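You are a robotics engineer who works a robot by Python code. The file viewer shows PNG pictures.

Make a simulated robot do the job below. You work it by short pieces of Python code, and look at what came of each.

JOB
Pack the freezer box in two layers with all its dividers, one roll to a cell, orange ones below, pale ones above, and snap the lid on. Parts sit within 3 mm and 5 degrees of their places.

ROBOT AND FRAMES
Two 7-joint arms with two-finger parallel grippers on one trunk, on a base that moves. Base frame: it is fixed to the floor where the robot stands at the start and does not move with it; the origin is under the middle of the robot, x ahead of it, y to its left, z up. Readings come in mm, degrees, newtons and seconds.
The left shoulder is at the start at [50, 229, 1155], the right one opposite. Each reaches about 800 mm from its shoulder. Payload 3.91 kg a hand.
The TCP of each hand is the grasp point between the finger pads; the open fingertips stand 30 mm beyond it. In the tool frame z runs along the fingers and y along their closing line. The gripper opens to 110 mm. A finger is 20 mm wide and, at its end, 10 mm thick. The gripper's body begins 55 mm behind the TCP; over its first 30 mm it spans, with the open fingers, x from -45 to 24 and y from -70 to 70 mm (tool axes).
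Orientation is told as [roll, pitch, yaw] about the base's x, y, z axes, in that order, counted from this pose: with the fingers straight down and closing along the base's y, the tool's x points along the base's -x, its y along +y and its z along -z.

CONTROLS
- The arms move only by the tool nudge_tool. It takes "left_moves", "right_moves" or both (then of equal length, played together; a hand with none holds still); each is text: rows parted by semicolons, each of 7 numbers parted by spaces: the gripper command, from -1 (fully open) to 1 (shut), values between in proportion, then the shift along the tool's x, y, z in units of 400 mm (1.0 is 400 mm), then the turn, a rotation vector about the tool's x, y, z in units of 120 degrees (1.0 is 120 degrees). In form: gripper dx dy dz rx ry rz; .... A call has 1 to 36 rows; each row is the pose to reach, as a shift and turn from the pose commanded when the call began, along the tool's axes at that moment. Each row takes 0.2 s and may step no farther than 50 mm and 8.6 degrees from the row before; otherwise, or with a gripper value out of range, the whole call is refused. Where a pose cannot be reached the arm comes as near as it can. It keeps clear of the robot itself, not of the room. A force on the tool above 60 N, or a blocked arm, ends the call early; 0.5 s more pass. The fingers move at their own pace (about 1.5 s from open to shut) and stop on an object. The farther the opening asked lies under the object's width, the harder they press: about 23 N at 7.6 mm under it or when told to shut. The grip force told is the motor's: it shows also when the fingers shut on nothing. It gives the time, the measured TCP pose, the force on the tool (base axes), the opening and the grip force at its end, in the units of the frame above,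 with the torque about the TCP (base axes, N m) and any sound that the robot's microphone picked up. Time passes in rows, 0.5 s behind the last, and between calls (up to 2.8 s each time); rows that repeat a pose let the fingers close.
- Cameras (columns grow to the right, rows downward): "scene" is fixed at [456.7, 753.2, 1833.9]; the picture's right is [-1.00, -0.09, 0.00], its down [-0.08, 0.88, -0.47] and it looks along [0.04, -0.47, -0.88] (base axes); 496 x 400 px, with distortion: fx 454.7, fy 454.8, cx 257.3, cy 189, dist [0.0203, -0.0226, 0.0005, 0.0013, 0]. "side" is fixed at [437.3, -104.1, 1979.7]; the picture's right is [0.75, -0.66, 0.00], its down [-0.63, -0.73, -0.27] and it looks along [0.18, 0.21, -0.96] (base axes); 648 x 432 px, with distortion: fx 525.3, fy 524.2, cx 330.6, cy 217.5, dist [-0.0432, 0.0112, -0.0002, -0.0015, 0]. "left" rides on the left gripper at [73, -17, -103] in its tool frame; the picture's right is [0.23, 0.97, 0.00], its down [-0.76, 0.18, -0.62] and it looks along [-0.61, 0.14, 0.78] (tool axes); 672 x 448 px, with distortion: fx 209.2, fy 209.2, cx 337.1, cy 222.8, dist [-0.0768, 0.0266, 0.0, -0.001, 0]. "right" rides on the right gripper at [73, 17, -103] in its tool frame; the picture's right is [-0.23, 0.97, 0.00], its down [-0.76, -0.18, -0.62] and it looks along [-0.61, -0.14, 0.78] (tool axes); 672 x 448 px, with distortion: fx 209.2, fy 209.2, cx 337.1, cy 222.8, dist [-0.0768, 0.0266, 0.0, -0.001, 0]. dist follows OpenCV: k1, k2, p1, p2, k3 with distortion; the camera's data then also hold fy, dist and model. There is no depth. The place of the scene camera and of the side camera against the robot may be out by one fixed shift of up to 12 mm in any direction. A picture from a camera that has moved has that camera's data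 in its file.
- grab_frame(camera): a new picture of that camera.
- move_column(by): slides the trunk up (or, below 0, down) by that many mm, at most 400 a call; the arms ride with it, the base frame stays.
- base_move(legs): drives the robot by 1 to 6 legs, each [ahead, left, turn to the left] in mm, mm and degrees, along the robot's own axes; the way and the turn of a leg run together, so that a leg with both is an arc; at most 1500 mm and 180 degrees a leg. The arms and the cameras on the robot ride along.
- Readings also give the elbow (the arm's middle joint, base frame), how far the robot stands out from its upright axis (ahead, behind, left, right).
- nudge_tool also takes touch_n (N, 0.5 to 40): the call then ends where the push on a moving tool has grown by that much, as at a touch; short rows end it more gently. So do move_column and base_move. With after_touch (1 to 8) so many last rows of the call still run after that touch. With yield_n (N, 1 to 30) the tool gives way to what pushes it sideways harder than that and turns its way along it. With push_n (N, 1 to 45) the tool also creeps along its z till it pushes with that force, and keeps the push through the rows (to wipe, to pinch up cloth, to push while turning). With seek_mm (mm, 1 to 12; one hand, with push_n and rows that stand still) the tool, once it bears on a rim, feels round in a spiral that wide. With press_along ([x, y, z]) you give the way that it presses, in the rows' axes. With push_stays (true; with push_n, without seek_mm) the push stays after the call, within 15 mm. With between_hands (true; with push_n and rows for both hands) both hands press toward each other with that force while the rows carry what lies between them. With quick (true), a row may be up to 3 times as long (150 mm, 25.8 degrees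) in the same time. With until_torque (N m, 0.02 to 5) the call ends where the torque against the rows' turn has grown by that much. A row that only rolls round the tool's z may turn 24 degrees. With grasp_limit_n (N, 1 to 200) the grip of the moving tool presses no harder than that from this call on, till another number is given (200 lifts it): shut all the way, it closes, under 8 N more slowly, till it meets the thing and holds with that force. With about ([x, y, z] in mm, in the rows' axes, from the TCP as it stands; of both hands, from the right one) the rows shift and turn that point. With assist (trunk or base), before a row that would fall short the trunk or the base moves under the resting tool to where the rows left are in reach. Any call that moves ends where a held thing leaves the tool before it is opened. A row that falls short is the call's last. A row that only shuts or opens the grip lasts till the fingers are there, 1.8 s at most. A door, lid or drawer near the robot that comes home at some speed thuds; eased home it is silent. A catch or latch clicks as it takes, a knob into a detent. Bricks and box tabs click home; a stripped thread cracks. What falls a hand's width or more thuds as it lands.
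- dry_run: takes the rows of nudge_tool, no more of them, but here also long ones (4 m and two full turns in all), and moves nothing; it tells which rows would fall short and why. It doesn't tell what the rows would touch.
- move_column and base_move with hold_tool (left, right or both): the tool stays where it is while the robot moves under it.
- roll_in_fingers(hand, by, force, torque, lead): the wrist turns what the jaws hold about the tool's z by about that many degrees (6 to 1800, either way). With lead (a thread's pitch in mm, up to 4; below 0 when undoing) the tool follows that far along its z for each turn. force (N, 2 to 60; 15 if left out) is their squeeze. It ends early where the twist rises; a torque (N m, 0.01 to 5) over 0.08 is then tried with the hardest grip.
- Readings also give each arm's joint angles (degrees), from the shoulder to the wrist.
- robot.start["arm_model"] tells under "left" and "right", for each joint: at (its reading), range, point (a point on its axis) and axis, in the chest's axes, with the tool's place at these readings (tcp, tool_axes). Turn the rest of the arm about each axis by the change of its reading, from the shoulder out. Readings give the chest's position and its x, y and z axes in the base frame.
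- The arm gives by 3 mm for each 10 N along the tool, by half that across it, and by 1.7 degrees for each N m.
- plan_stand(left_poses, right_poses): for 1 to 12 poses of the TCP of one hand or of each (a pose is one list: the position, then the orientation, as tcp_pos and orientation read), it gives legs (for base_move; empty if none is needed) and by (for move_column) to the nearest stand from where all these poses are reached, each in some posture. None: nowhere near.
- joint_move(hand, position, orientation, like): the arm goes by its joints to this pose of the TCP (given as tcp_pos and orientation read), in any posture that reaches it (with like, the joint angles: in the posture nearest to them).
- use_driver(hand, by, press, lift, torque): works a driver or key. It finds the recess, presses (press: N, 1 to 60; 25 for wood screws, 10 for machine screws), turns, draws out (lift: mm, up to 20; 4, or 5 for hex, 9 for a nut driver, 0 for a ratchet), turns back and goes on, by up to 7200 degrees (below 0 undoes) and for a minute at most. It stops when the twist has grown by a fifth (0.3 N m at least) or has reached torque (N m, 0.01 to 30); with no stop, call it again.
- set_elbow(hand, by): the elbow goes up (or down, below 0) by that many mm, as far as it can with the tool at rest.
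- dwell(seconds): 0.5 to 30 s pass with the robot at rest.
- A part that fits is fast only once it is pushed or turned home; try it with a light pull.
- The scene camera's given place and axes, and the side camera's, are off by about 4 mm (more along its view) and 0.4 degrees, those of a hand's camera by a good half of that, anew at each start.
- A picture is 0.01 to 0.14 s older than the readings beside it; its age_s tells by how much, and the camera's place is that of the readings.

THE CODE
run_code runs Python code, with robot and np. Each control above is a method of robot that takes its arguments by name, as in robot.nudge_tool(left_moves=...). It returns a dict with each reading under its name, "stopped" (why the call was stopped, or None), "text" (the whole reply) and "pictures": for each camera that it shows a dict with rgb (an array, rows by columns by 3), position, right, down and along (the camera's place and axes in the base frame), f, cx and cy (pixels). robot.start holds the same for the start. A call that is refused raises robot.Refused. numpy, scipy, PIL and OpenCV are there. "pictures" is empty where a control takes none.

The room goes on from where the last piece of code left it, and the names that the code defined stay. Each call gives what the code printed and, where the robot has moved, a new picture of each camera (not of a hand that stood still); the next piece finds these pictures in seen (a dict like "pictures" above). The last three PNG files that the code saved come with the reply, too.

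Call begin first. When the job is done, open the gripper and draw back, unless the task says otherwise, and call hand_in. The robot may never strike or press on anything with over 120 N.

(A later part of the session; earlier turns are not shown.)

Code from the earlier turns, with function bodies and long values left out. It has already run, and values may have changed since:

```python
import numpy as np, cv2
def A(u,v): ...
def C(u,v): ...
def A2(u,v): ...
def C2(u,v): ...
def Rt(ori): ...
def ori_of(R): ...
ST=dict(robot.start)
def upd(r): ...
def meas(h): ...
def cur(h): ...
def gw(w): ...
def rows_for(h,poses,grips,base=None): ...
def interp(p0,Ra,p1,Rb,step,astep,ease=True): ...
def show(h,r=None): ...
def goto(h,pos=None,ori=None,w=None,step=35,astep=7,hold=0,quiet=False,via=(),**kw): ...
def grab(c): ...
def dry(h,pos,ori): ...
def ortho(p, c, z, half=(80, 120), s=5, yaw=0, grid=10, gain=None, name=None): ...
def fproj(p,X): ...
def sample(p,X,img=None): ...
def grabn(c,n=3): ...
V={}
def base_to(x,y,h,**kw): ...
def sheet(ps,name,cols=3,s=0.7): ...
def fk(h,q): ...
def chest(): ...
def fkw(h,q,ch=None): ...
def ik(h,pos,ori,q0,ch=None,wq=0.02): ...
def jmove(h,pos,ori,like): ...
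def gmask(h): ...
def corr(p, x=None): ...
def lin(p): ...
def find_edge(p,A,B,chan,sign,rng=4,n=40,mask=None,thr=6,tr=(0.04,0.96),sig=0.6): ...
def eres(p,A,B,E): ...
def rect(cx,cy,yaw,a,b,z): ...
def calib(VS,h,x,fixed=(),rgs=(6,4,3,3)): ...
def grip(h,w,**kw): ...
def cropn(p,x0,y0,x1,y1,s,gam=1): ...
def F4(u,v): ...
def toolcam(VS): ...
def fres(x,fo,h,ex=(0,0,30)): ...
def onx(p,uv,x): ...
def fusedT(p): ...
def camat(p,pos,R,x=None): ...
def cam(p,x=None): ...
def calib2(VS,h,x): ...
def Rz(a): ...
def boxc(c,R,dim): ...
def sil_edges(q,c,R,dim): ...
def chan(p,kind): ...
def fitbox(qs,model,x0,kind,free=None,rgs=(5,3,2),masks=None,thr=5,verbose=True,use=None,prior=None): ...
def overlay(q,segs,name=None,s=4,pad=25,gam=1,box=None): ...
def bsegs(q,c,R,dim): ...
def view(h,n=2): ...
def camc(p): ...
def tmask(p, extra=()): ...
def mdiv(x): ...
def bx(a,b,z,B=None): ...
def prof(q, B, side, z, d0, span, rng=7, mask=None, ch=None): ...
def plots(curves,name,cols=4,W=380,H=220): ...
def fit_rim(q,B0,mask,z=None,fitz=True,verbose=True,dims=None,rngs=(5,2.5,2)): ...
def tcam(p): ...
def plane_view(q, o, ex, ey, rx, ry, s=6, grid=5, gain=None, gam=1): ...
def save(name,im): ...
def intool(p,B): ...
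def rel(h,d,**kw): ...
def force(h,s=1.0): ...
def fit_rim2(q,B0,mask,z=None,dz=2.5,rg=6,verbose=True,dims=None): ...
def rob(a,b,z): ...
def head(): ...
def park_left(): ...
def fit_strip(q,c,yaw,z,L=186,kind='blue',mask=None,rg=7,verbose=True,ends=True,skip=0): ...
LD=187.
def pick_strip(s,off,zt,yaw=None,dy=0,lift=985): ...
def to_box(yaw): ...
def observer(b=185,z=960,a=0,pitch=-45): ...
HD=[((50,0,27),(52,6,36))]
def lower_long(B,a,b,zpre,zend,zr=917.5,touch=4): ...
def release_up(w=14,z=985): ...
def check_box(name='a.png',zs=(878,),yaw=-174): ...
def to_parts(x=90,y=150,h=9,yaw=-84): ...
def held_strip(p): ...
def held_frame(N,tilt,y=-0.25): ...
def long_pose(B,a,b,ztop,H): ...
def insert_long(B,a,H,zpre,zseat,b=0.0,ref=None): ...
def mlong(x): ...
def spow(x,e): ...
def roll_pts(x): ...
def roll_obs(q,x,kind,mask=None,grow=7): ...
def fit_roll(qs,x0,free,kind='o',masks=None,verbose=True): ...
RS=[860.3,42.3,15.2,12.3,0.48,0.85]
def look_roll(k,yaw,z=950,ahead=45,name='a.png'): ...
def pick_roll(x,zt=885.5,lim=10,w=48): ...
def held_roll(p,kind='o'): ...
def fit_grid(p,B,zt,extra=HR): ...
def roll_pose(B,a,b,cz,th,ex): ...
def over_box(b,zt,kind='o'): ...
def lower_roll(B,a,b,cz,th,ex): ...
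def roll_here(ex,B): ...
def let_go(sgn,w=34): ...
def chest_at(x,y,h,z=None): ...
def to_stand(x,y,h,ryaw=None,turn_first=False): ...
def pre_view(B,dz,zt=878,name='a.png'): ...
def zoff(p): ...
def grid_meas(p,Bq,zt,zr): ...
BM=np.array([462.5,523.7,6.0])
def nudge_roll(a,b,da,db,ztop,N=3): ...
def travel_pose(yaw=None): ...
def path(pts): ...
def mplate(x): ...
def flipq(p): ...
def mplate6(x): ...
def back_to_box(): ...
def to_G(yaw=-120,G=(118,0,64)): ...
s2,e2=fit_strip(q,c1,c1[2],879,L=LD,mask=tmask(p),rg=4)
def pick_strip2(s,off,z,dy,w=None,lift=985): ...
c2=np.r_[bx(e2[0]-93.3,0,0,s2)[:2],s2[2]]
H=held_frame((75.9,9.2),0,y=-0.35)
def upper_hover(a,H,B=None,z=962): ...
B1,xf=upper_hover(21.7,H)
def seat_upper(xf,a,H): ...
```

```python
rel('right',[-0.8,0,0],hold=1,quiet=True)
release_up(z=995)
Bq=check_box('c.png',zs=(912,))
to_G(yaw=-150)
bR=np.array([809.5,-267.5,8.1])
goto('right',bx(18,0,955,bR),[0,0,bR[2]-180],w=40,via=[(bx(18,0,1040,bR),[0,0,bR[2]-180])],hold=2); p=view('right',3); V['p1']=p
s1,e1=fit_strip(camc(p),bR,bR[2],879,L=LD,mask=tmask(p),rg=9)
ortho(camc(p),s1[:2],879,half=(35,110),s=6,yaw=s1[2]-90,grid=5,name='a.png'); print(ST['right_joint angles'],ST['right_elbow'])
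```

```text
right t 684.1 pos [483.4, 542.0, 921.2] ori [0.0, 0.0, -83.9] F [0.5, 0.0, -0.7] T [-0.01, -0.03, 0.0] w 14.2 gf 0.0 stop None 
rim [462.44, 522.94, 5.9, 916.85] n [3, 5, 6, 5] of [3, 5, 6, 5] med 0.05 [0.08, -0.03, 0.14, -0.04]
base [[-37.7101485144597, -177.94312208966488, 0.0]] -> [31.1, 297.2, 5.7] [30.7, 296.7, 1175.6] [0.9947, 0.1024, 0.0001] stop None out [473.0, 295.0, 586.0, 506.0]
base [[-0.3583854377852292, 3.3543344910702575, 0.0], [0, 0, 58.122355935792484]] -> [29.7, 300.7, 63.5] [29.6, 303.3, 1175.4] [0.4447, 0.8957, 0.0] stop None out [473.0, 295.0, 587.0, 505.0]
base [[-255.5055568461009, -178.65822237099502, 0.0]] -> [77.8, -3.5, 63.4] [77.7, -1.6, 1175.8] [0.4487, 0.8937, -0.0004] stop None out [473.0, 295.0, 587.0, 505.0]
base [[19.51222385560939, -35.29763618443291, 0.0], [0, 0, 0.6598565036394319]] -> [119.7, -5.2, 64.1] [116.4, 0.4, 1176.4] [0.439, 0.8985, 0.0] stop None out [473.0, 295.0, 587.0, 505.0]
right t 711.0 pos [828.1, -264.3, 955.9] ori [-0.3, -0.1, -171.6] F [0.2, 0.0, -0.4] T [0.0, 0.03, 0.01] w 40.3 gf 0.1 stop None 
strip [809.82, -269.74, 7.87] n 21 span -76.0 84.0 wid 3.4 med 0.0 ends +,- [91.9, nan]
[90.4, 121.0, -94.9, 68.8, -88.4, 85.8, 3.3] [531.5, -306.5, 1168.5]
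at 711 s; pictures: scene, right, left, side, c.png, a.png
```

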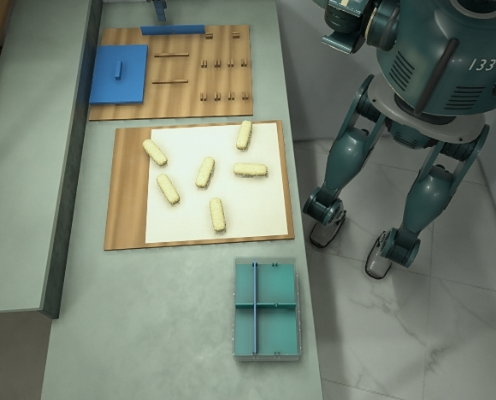

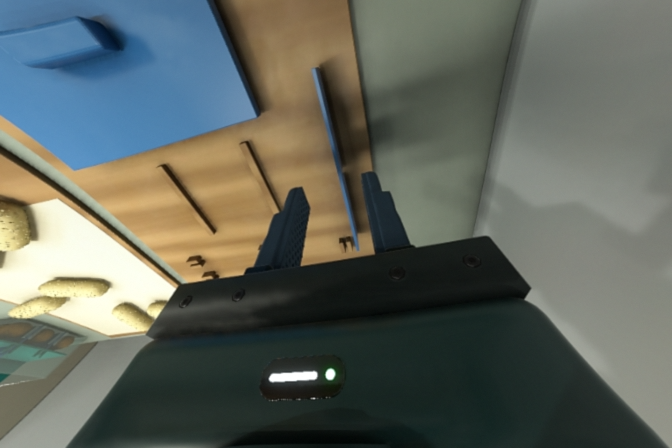

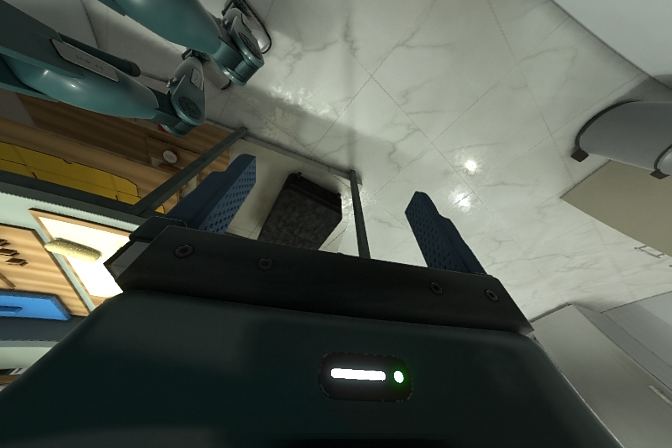

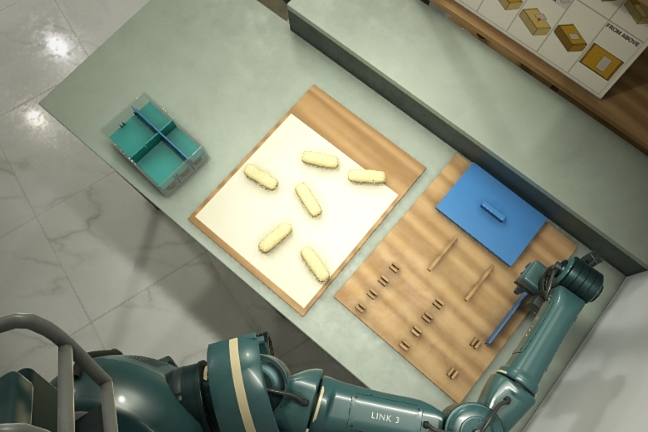

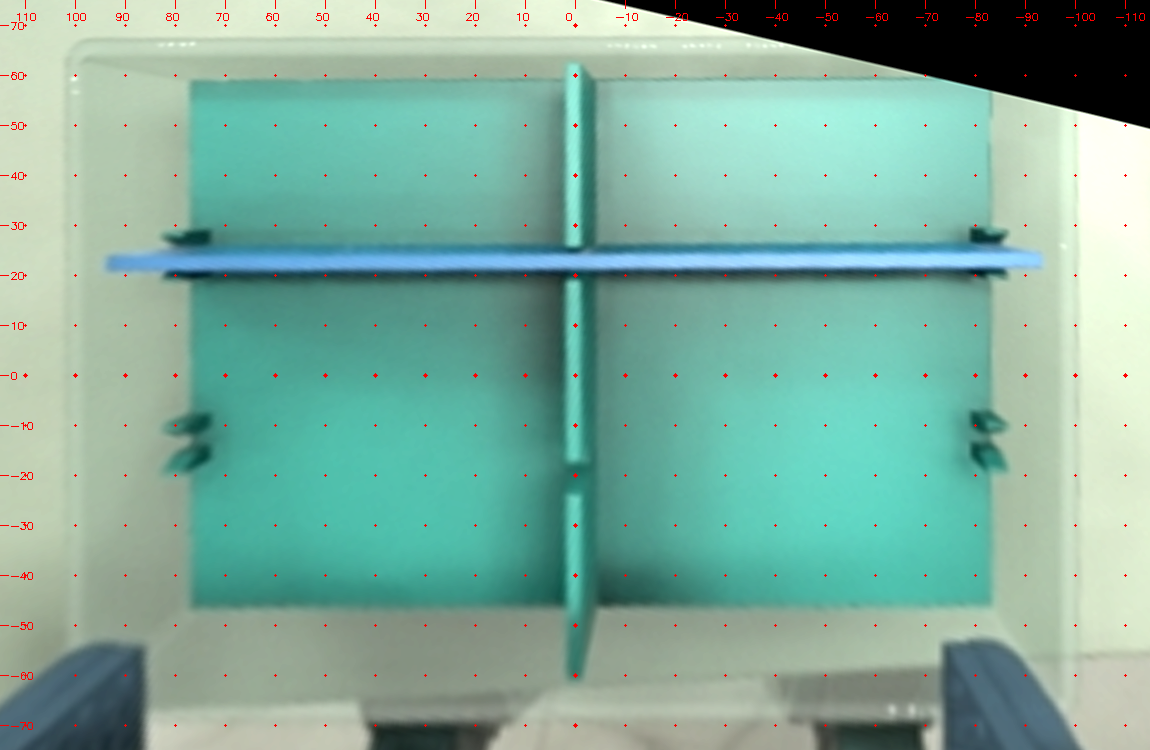

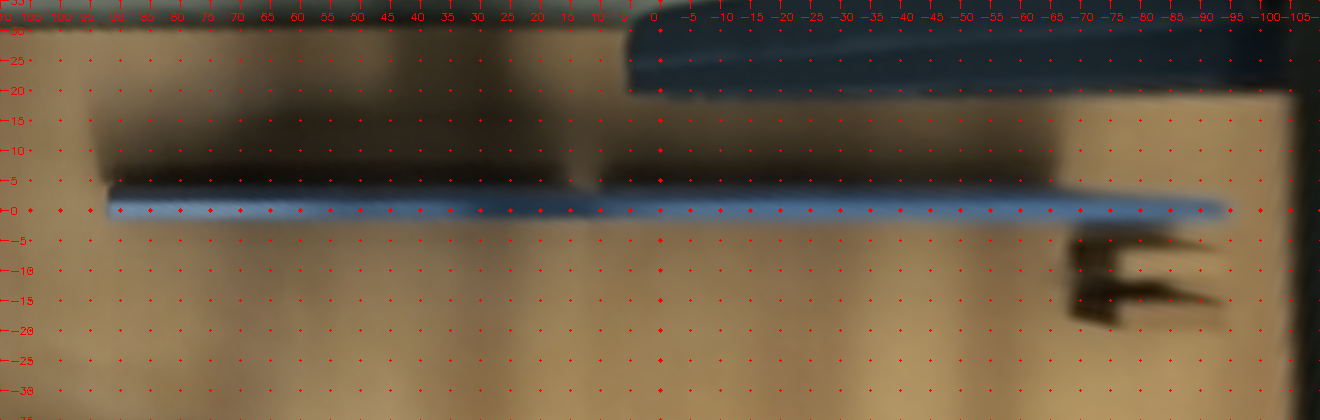

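```python
c1=np.r_[bx(e1[0]-93.3,0,0,s1)[:2],s1[2]]
goto('right',bx(17.5,0,916,c1),[0,0,c1[2]-180],w=14,hold=4); p=view('right',3); q=camc(p); dzz=zoff(p)
s2,e2=fit_strip(q,c1,c1[2],879+dzz,L=LD,mask=tmask(p),rg=4); print(dzz)
c2=np.r_[bx(e2[0]-93.3,0,0,s2)[:2],s2[2]]
ok=pick_strip2(c2,17.5,888+dzz,0.2)
```

```text
right t 712.3 pos [825.6, -267.3, 917.6] ori [-0.3, -0.1, -172.1] F [0.0, 0.5, -0.3] T [0.0, -0.01, 0.0] w 14.3 gf 0.0 stop None 
strip [808.37, -269.47, 7.96] n 8 span 29.0 84.0 wid 2.9 med 0.05 ends +,- [92.9, nan]
-1.4876241286326604
right t 715.5 pos [826.1, -265.8, 887.0] ori [-0.3, -0.1, -172.1] F [1.0, 0.3, 0.4] T [0.02, -0.02, -0.03] w 14.3 gf 0.0 stop None 
right t 716.9 pos [826.1, -265.9, 886.8] ori [-0.3, -0.1, -172.1] F [0.0, 0.3, 0.9] T [0.01, 0.0, -0.01] w 2.4 gf 23.2 stop None 
mean F [-1.2, -0.1, 0.4] T [-0.02, -0.02, 0.0] pos [826.1, -265.9, 886.8]
right t 719.1 pos [825.9, -266.2, 893.0] ori [-0.3, -0.1, -172.1] F [-0.6, -0.6, 0.3] T [0.01, -0.01, -0.01] w 2.4 gf 23.6 stop None 
right t 720.7 pos [825.2, -265.4, 924.9] ori [-0.3, -0.1, -172.1] F [0.5, 0.4, -0.5] T [0.01, -0.01, 0.01] w 2.4 gf 22.9 stop None 
right t 722.4 pos [824.8, -267.9, 986.9] ori [-0.3, -0.1, -172.2] F [1.0, 0.3, -0.4] T [-0.04, -0.04, 0.02] w 2.4 gf 23.1 stop None
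at 722 s; pictures: scene, right, side, a.png, b.png
```

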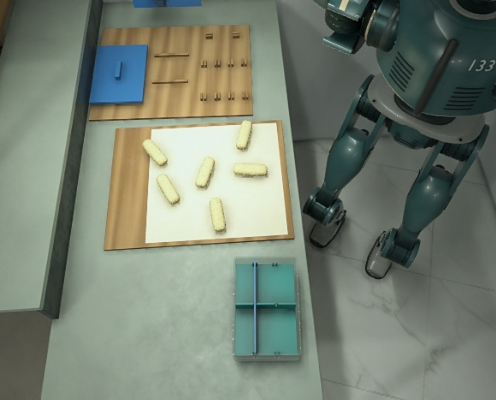

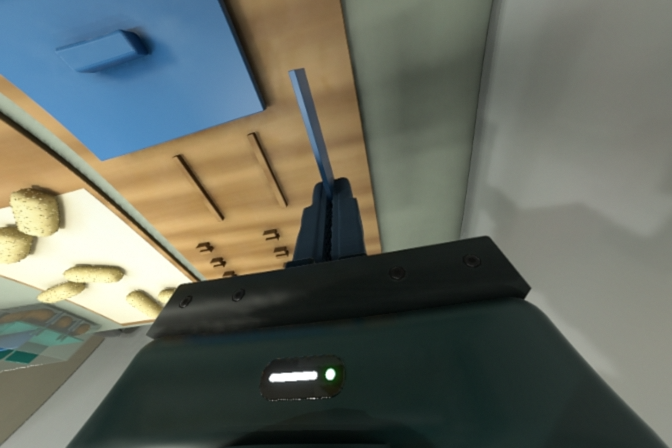

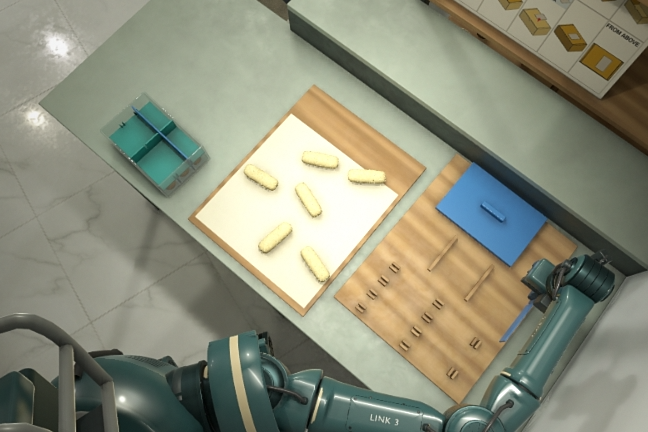

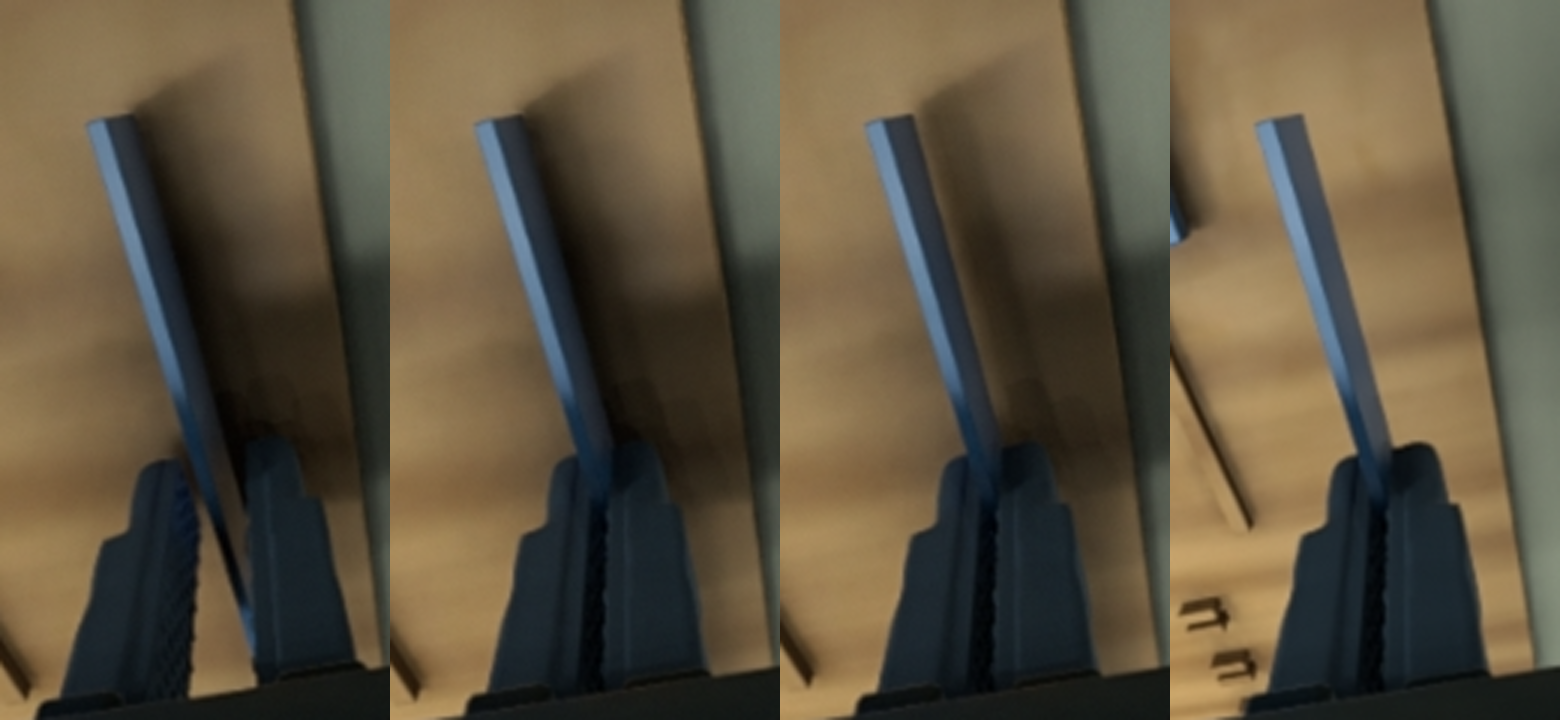

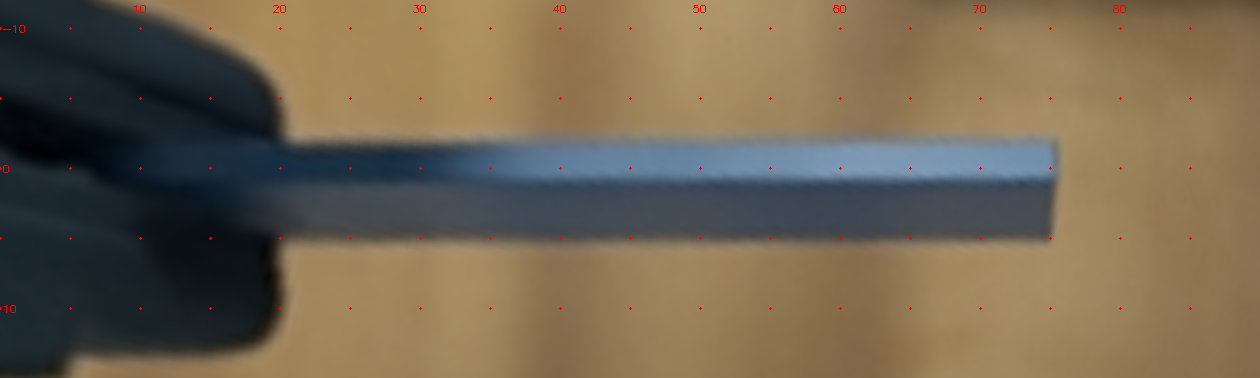

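```python
H=held_frame((75.5,8.2),0,y=-0.35)
goto('right',rob(400,-170,1060),[0,0,-90],via=[(np.r_[cur('right')[0][:2],1050],None)],quiet=True,step=25,astep=6)
back_to_box()
observer(b=195,z=955,pitch=-45)
goto('right',*long_pose(BM,-20.8,0,1030,H),quiet=True)
B1,xf=upper_hover(-20.8,H)
```

```text
base [[-25.28850602282622, 41.73501483327257, 0.0]] -> [69.2, -3.4, 64.3] [70.3, -4.1, 1169.2] [0.4374, 0.8993, 0.0001] stop None out [498.0, 295.0, 587.0, 501.0]
base [[255.84233078321608, 169.25011603958052, 0.0]] -> [29.0, 301.5, 63.9] [30.4, 303.0, 1170.4] [0.4394, 0.8983, -0.0002] stop None out [498.0, 295.0, 587.0, 501.0]
base [[-2.870638111467849, -0.958872688623625, 0.0], [0, 0, -57.93460865178571]] -> [31.9, 299.1, 5.6] [30.3, 299.9, 1169.8] [0.9954, 0.0954, 0.0] stop None out [498.0, 295.0, 587.0, 501.0]
base [[36.792349042589365, 177.39905031292665, 0.0], [0, 0, 0.5254440242131952]] -> [52.8, 479.9, 5.7] [50.1, 479.6, 1170.9] [0.9946, 0.104, -0.0002] stop None out [498.0, 295.0, 586.0, 502.0]
right t 748.1 pos [439.8, 539.4, 970.9] ori [0.1, -0.1, -84.1] F [0.8, -0.3, -0.3] T [0.0, -0.02, -0.02] w 2.4 gf 23.0 stop None 
cmd-fused [ 0.3 -1.1  0.3]
rim [463.15, 522.03, 5.98, 918.52] n [7, 0, 3, 4] of [7, 0, 4, 4] med 0.05 [0.02, 0.0, -0.01, -0.0]
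[464.09, 522.64, 6.09, 880.61, 123.6, 187.6, 3.0] n 100 med 0.16
at 748 s; pictures: scene, right, left, side, a.png, b.png
```

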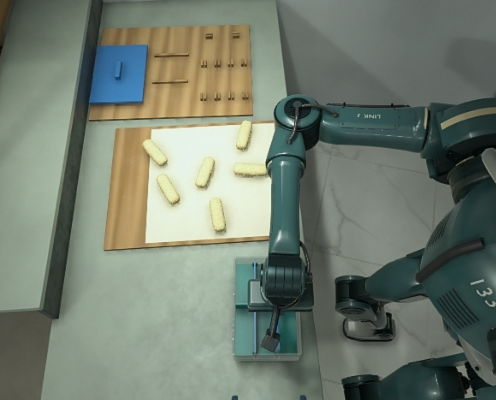

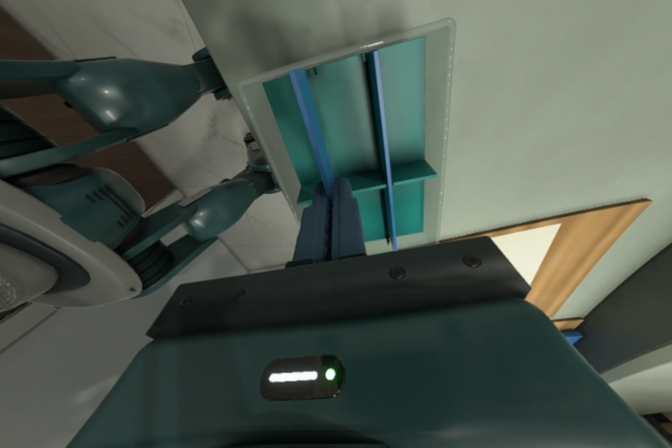

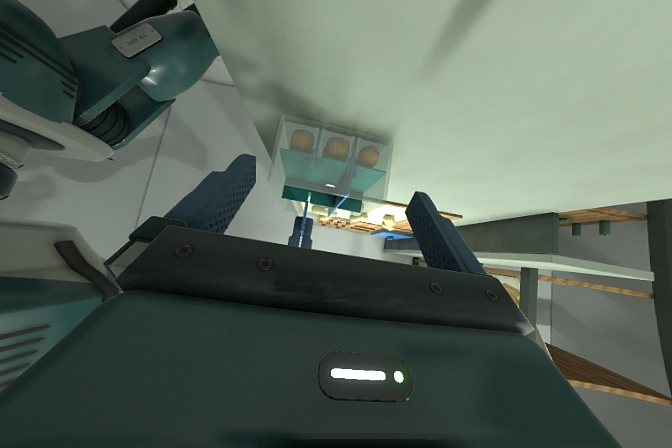

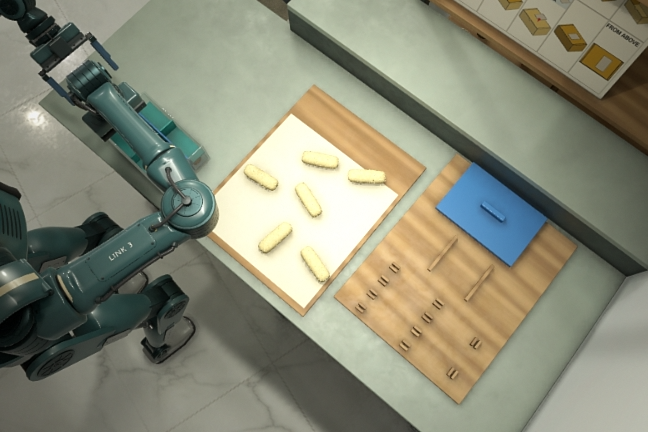

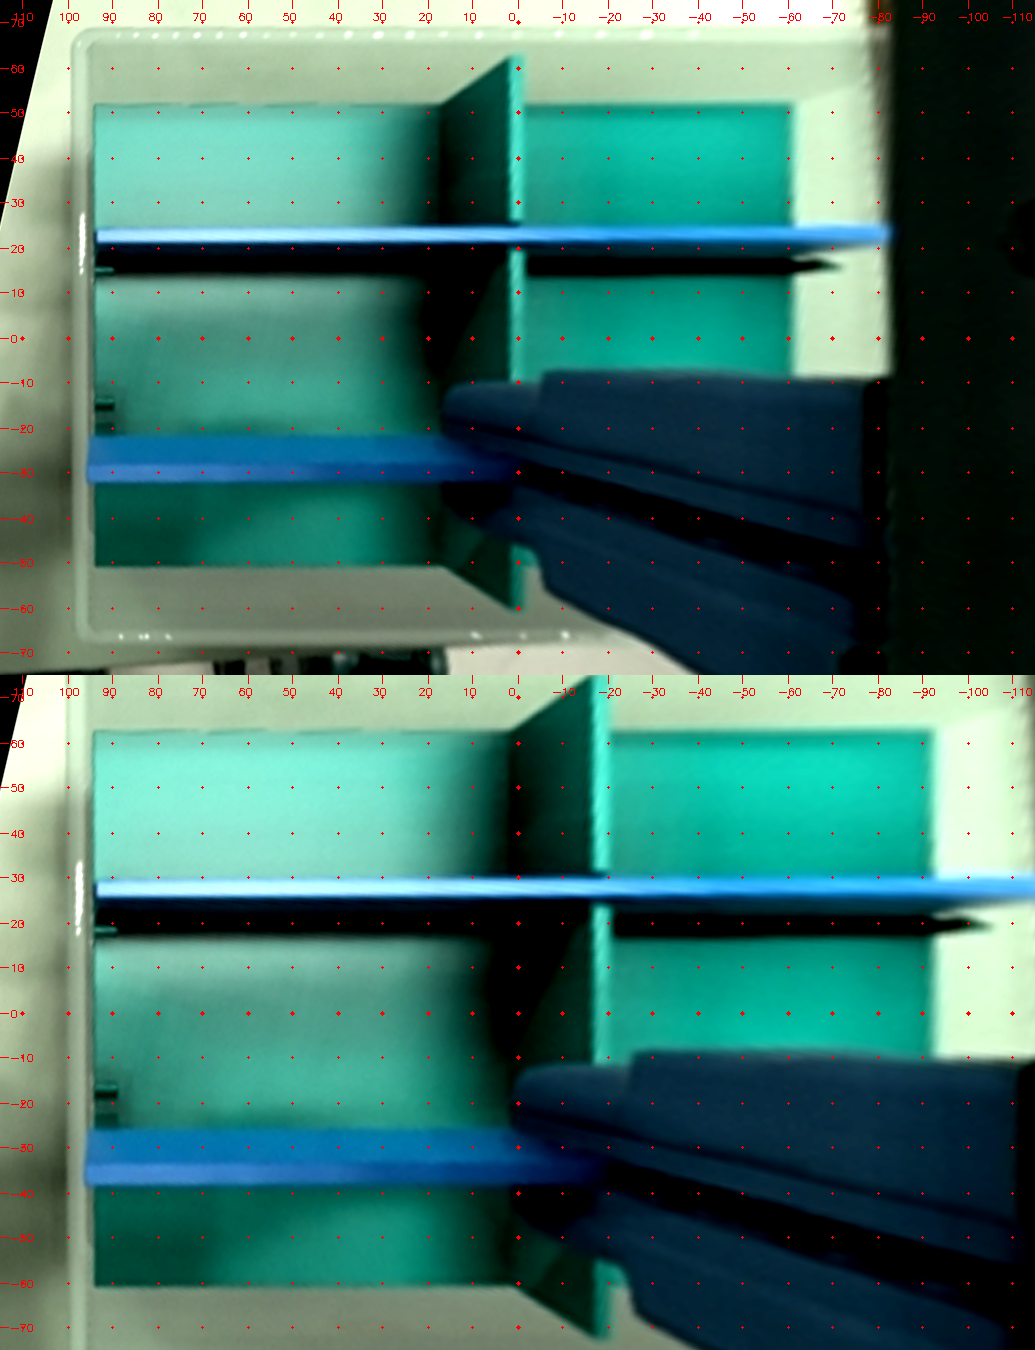

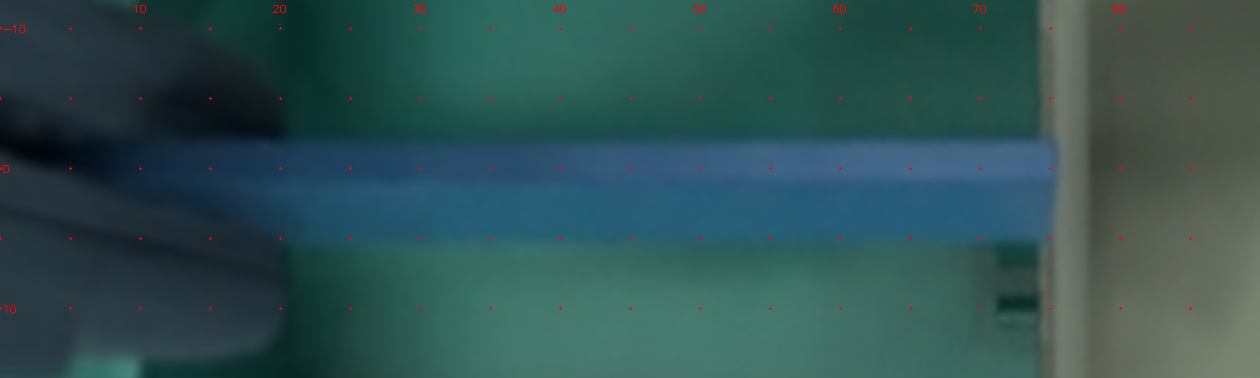

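```python
print(xf, B1)
print(cur('r') if False else '')
```

```text
[464.1 522.6   6.1 880.6 123.6 187.6   3. ] [463.1 522.    6.  918.5]
at 748 s; pictures: none, as the robot has not moved
```

```python
seat_upper(xf,-21.3,H)
```

```text
[465.11, 522.58, 6.14, 880.82, 123.6, 187.6, 3.0] n 100 med 0.16
right t 753.8 pos [441.3, 538.5, 920.9] ori [-0.1, -0.1, -83.8] F [-3.3, -0.2, 0.8] T [-0.07, 0.03, -0.07] w 2.4 gf 22.7 stop stopped in row 19 (right hand): the force on the tool changed by as much as was asked; the commanded pose now lies on the row's line, as far along as the tool got 
mean F [-2.3, 0.2, 1.4] T [-0.08, 0.05, -0.08] pos [441.3, 538.5, 920.9]
top at [442.9 520.8 912.7]
at 755 s; pictures: scene, right, side, b.png
```

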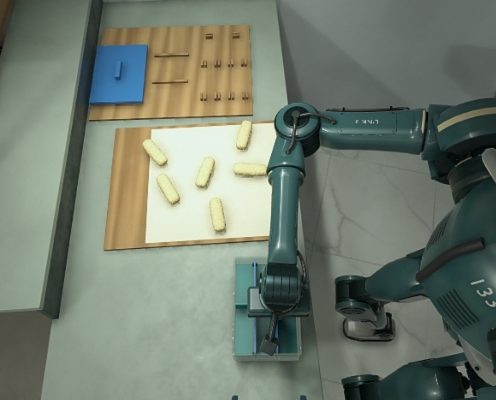

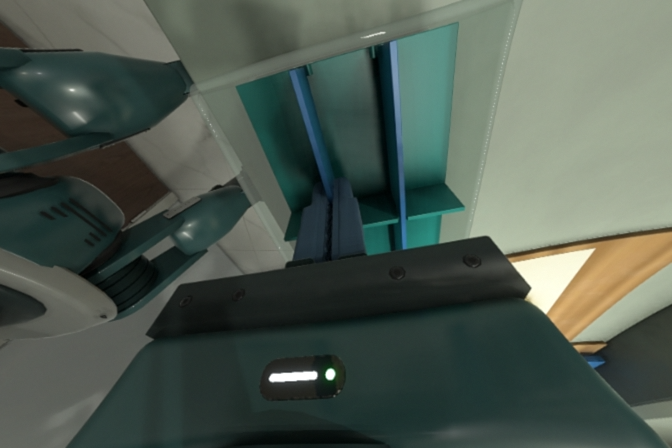

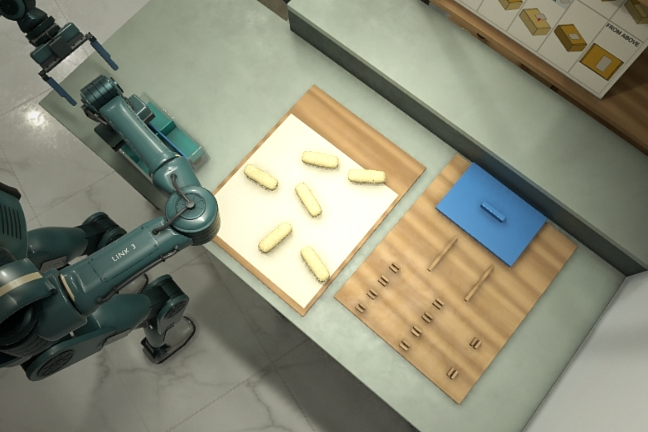

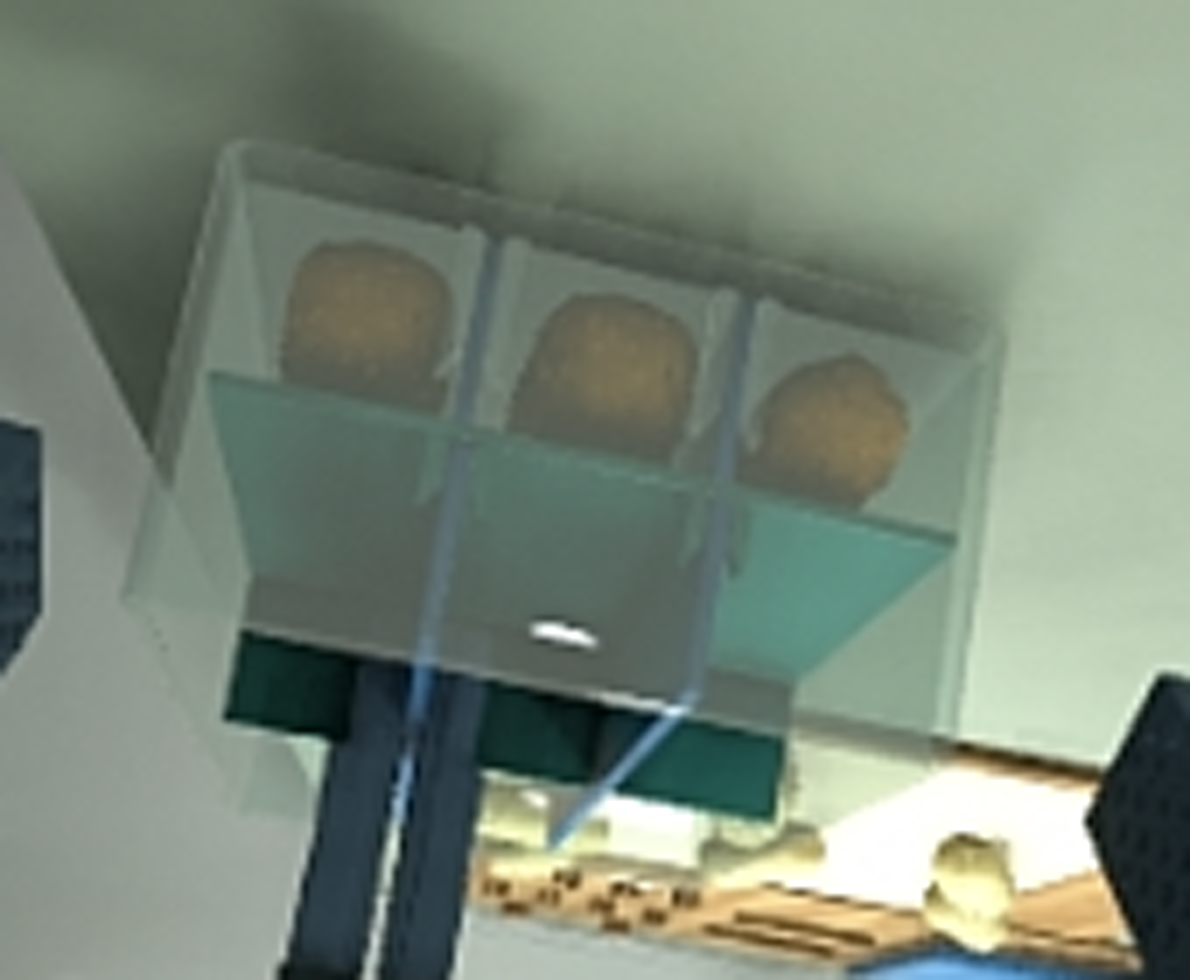

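```python
r=rel('right',Rz(6.1)@np.array([-1.3,0,0]),step=2,quiet=True); force('right',1.0)
r=rel('right',[0,0,-5],step=1.5,touch_n=4); force('right',1.5)
pp,RR=meas('right'); print('top at',pp+RR@H[0])
V['o5']=view('left',3); save('b.png',cropn(V['o5'],250,95,420,235,7))
```

```text
mean F [-0.9, -1.0, -0.3] T [-0.04, 0.04, -0.07] pos [441.2, 538.5, 920.9]
right t 757.8 pos [440.8, 537.5, 920.6] ori [0.0, -0.1, -83.7] F [0.2, 0.5, 1.2] T [-0.04, -0.02, -0.02] w 2.4 gf 22.8 stop stopped in row 3 (right hand): the force on the tool changed by as much as was asked; the commanded pose now lies on the row's line, as far along as the tool got 
mean F [0.2, -1.4, 0.0] T [-0.04, 0.03, -0.04] pos [440.8, 537.5, 920.6]
top at [442.4 519.8 912.4]
at 759 s; pictures: scene, side, b.png
```

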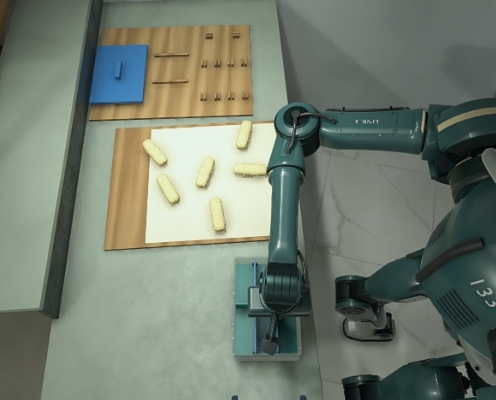

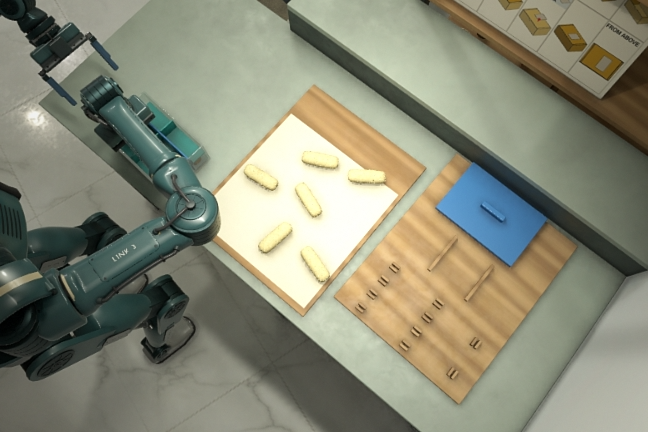

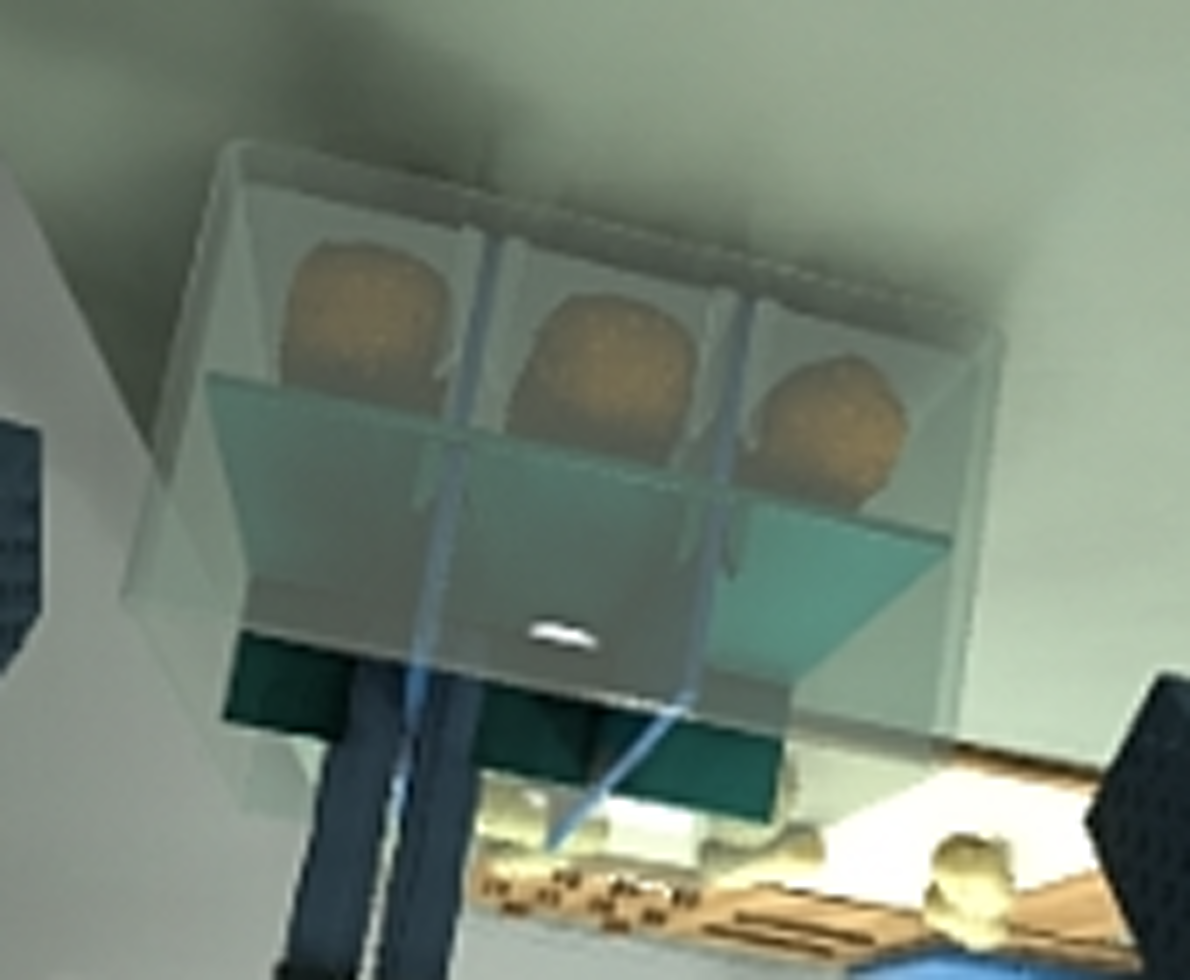

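```python
ok=release_up(z=995); print(ok)
if ok:
    Bq=check_box('c.png',zs=(912,880)); print(Bq)
    V['o5']=view('left',3); save('b.png',cropn(V['o5'],250,95,420,235,7))
```

```text
right t 760.4 pos [441.2, 537.2, 920.1] ori [0.0, -0.1, -83.7] F [-0.1, 0.2, 0.8] T [0.0, -0.02, 0.01] w 14.6 gf 0.2 stop None 
True
rim [462.96, 524.12, 5.91, 917.73] n [3, 4, 4, 5] of [3, 4, 7, 5] med 0.04 [0.08, -0.04, 0.04, -0.03]
[463.  524.1   5.9 917.7]
at 767 s; pictures: scene, right, side, c.png, b.png
```

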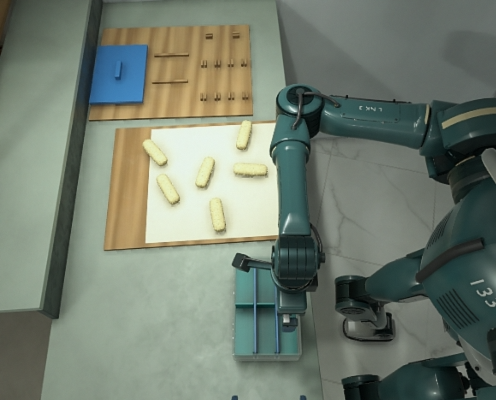

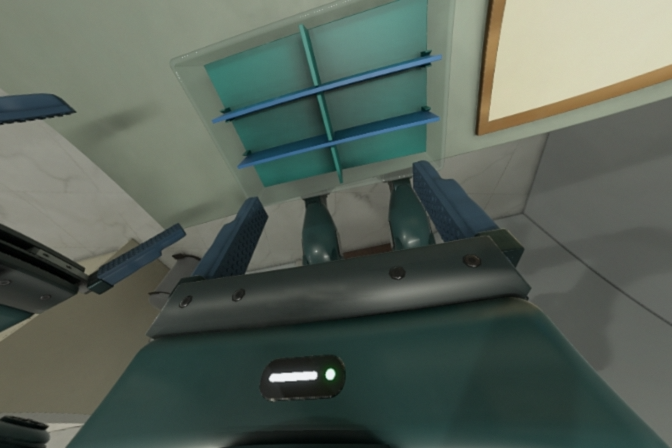

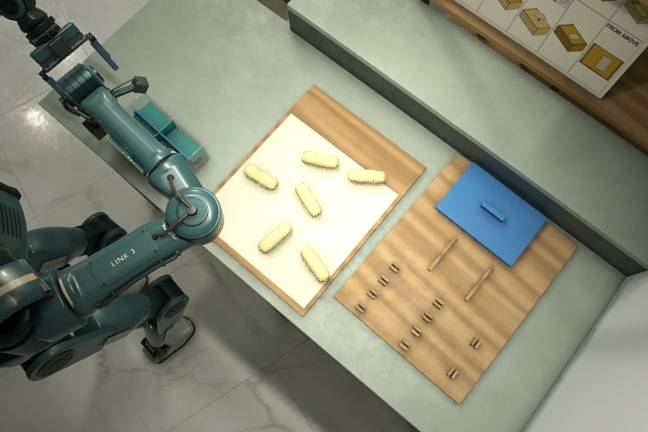

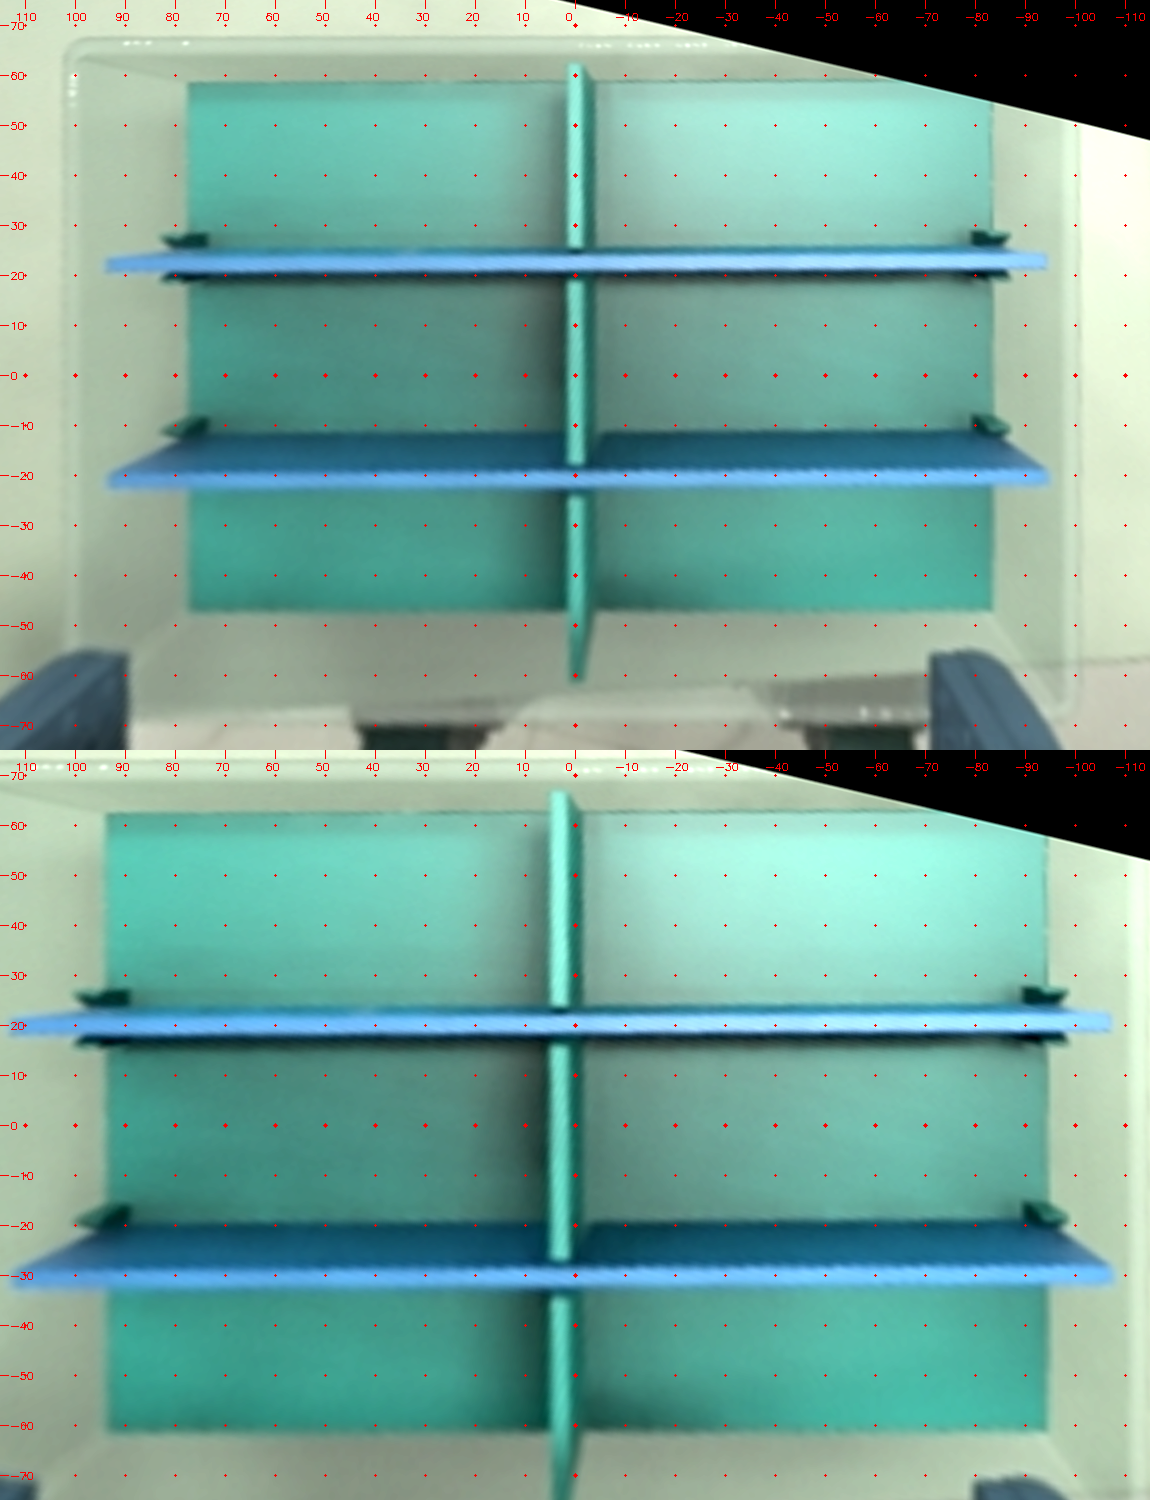

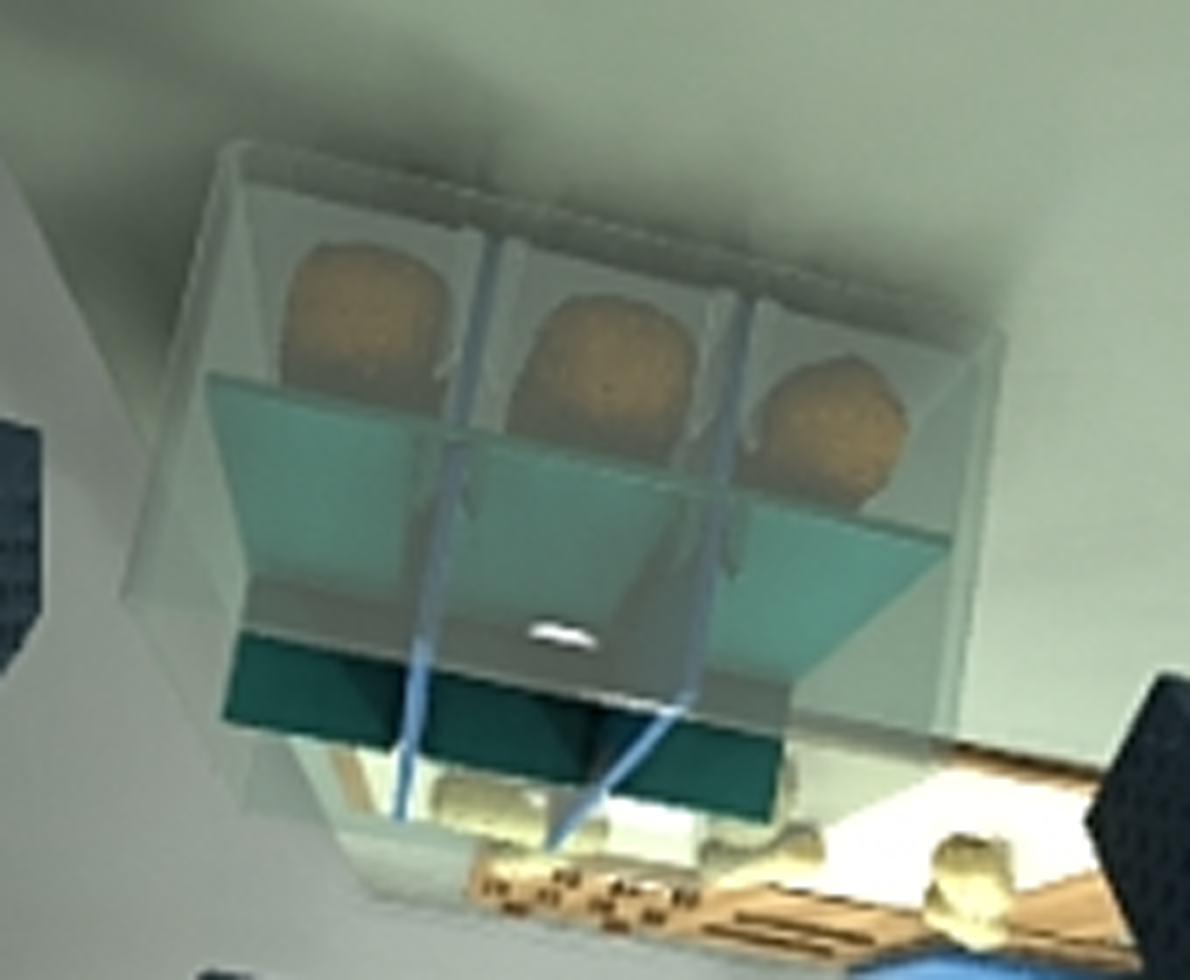

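```python
BM=np.array([462.7,523.9,6.0])
print(RS)
x=look_roll('p4',-76,name='a.png'); print(x)
```

```text
[860.3, 42.3, 15.2, 12.3, 0.48, 0.85]
roll [596.72, 311.47, -73.58, 860.3, 42.3, 15.2, 12.3, 0.48, 0.85] views 1 med 0.58
[596.7 311.5 -73.6 860.3  42.3  15.2  12.3   0.5   0.8]
at 772 s; pictures: scene, right, side, a.png
```

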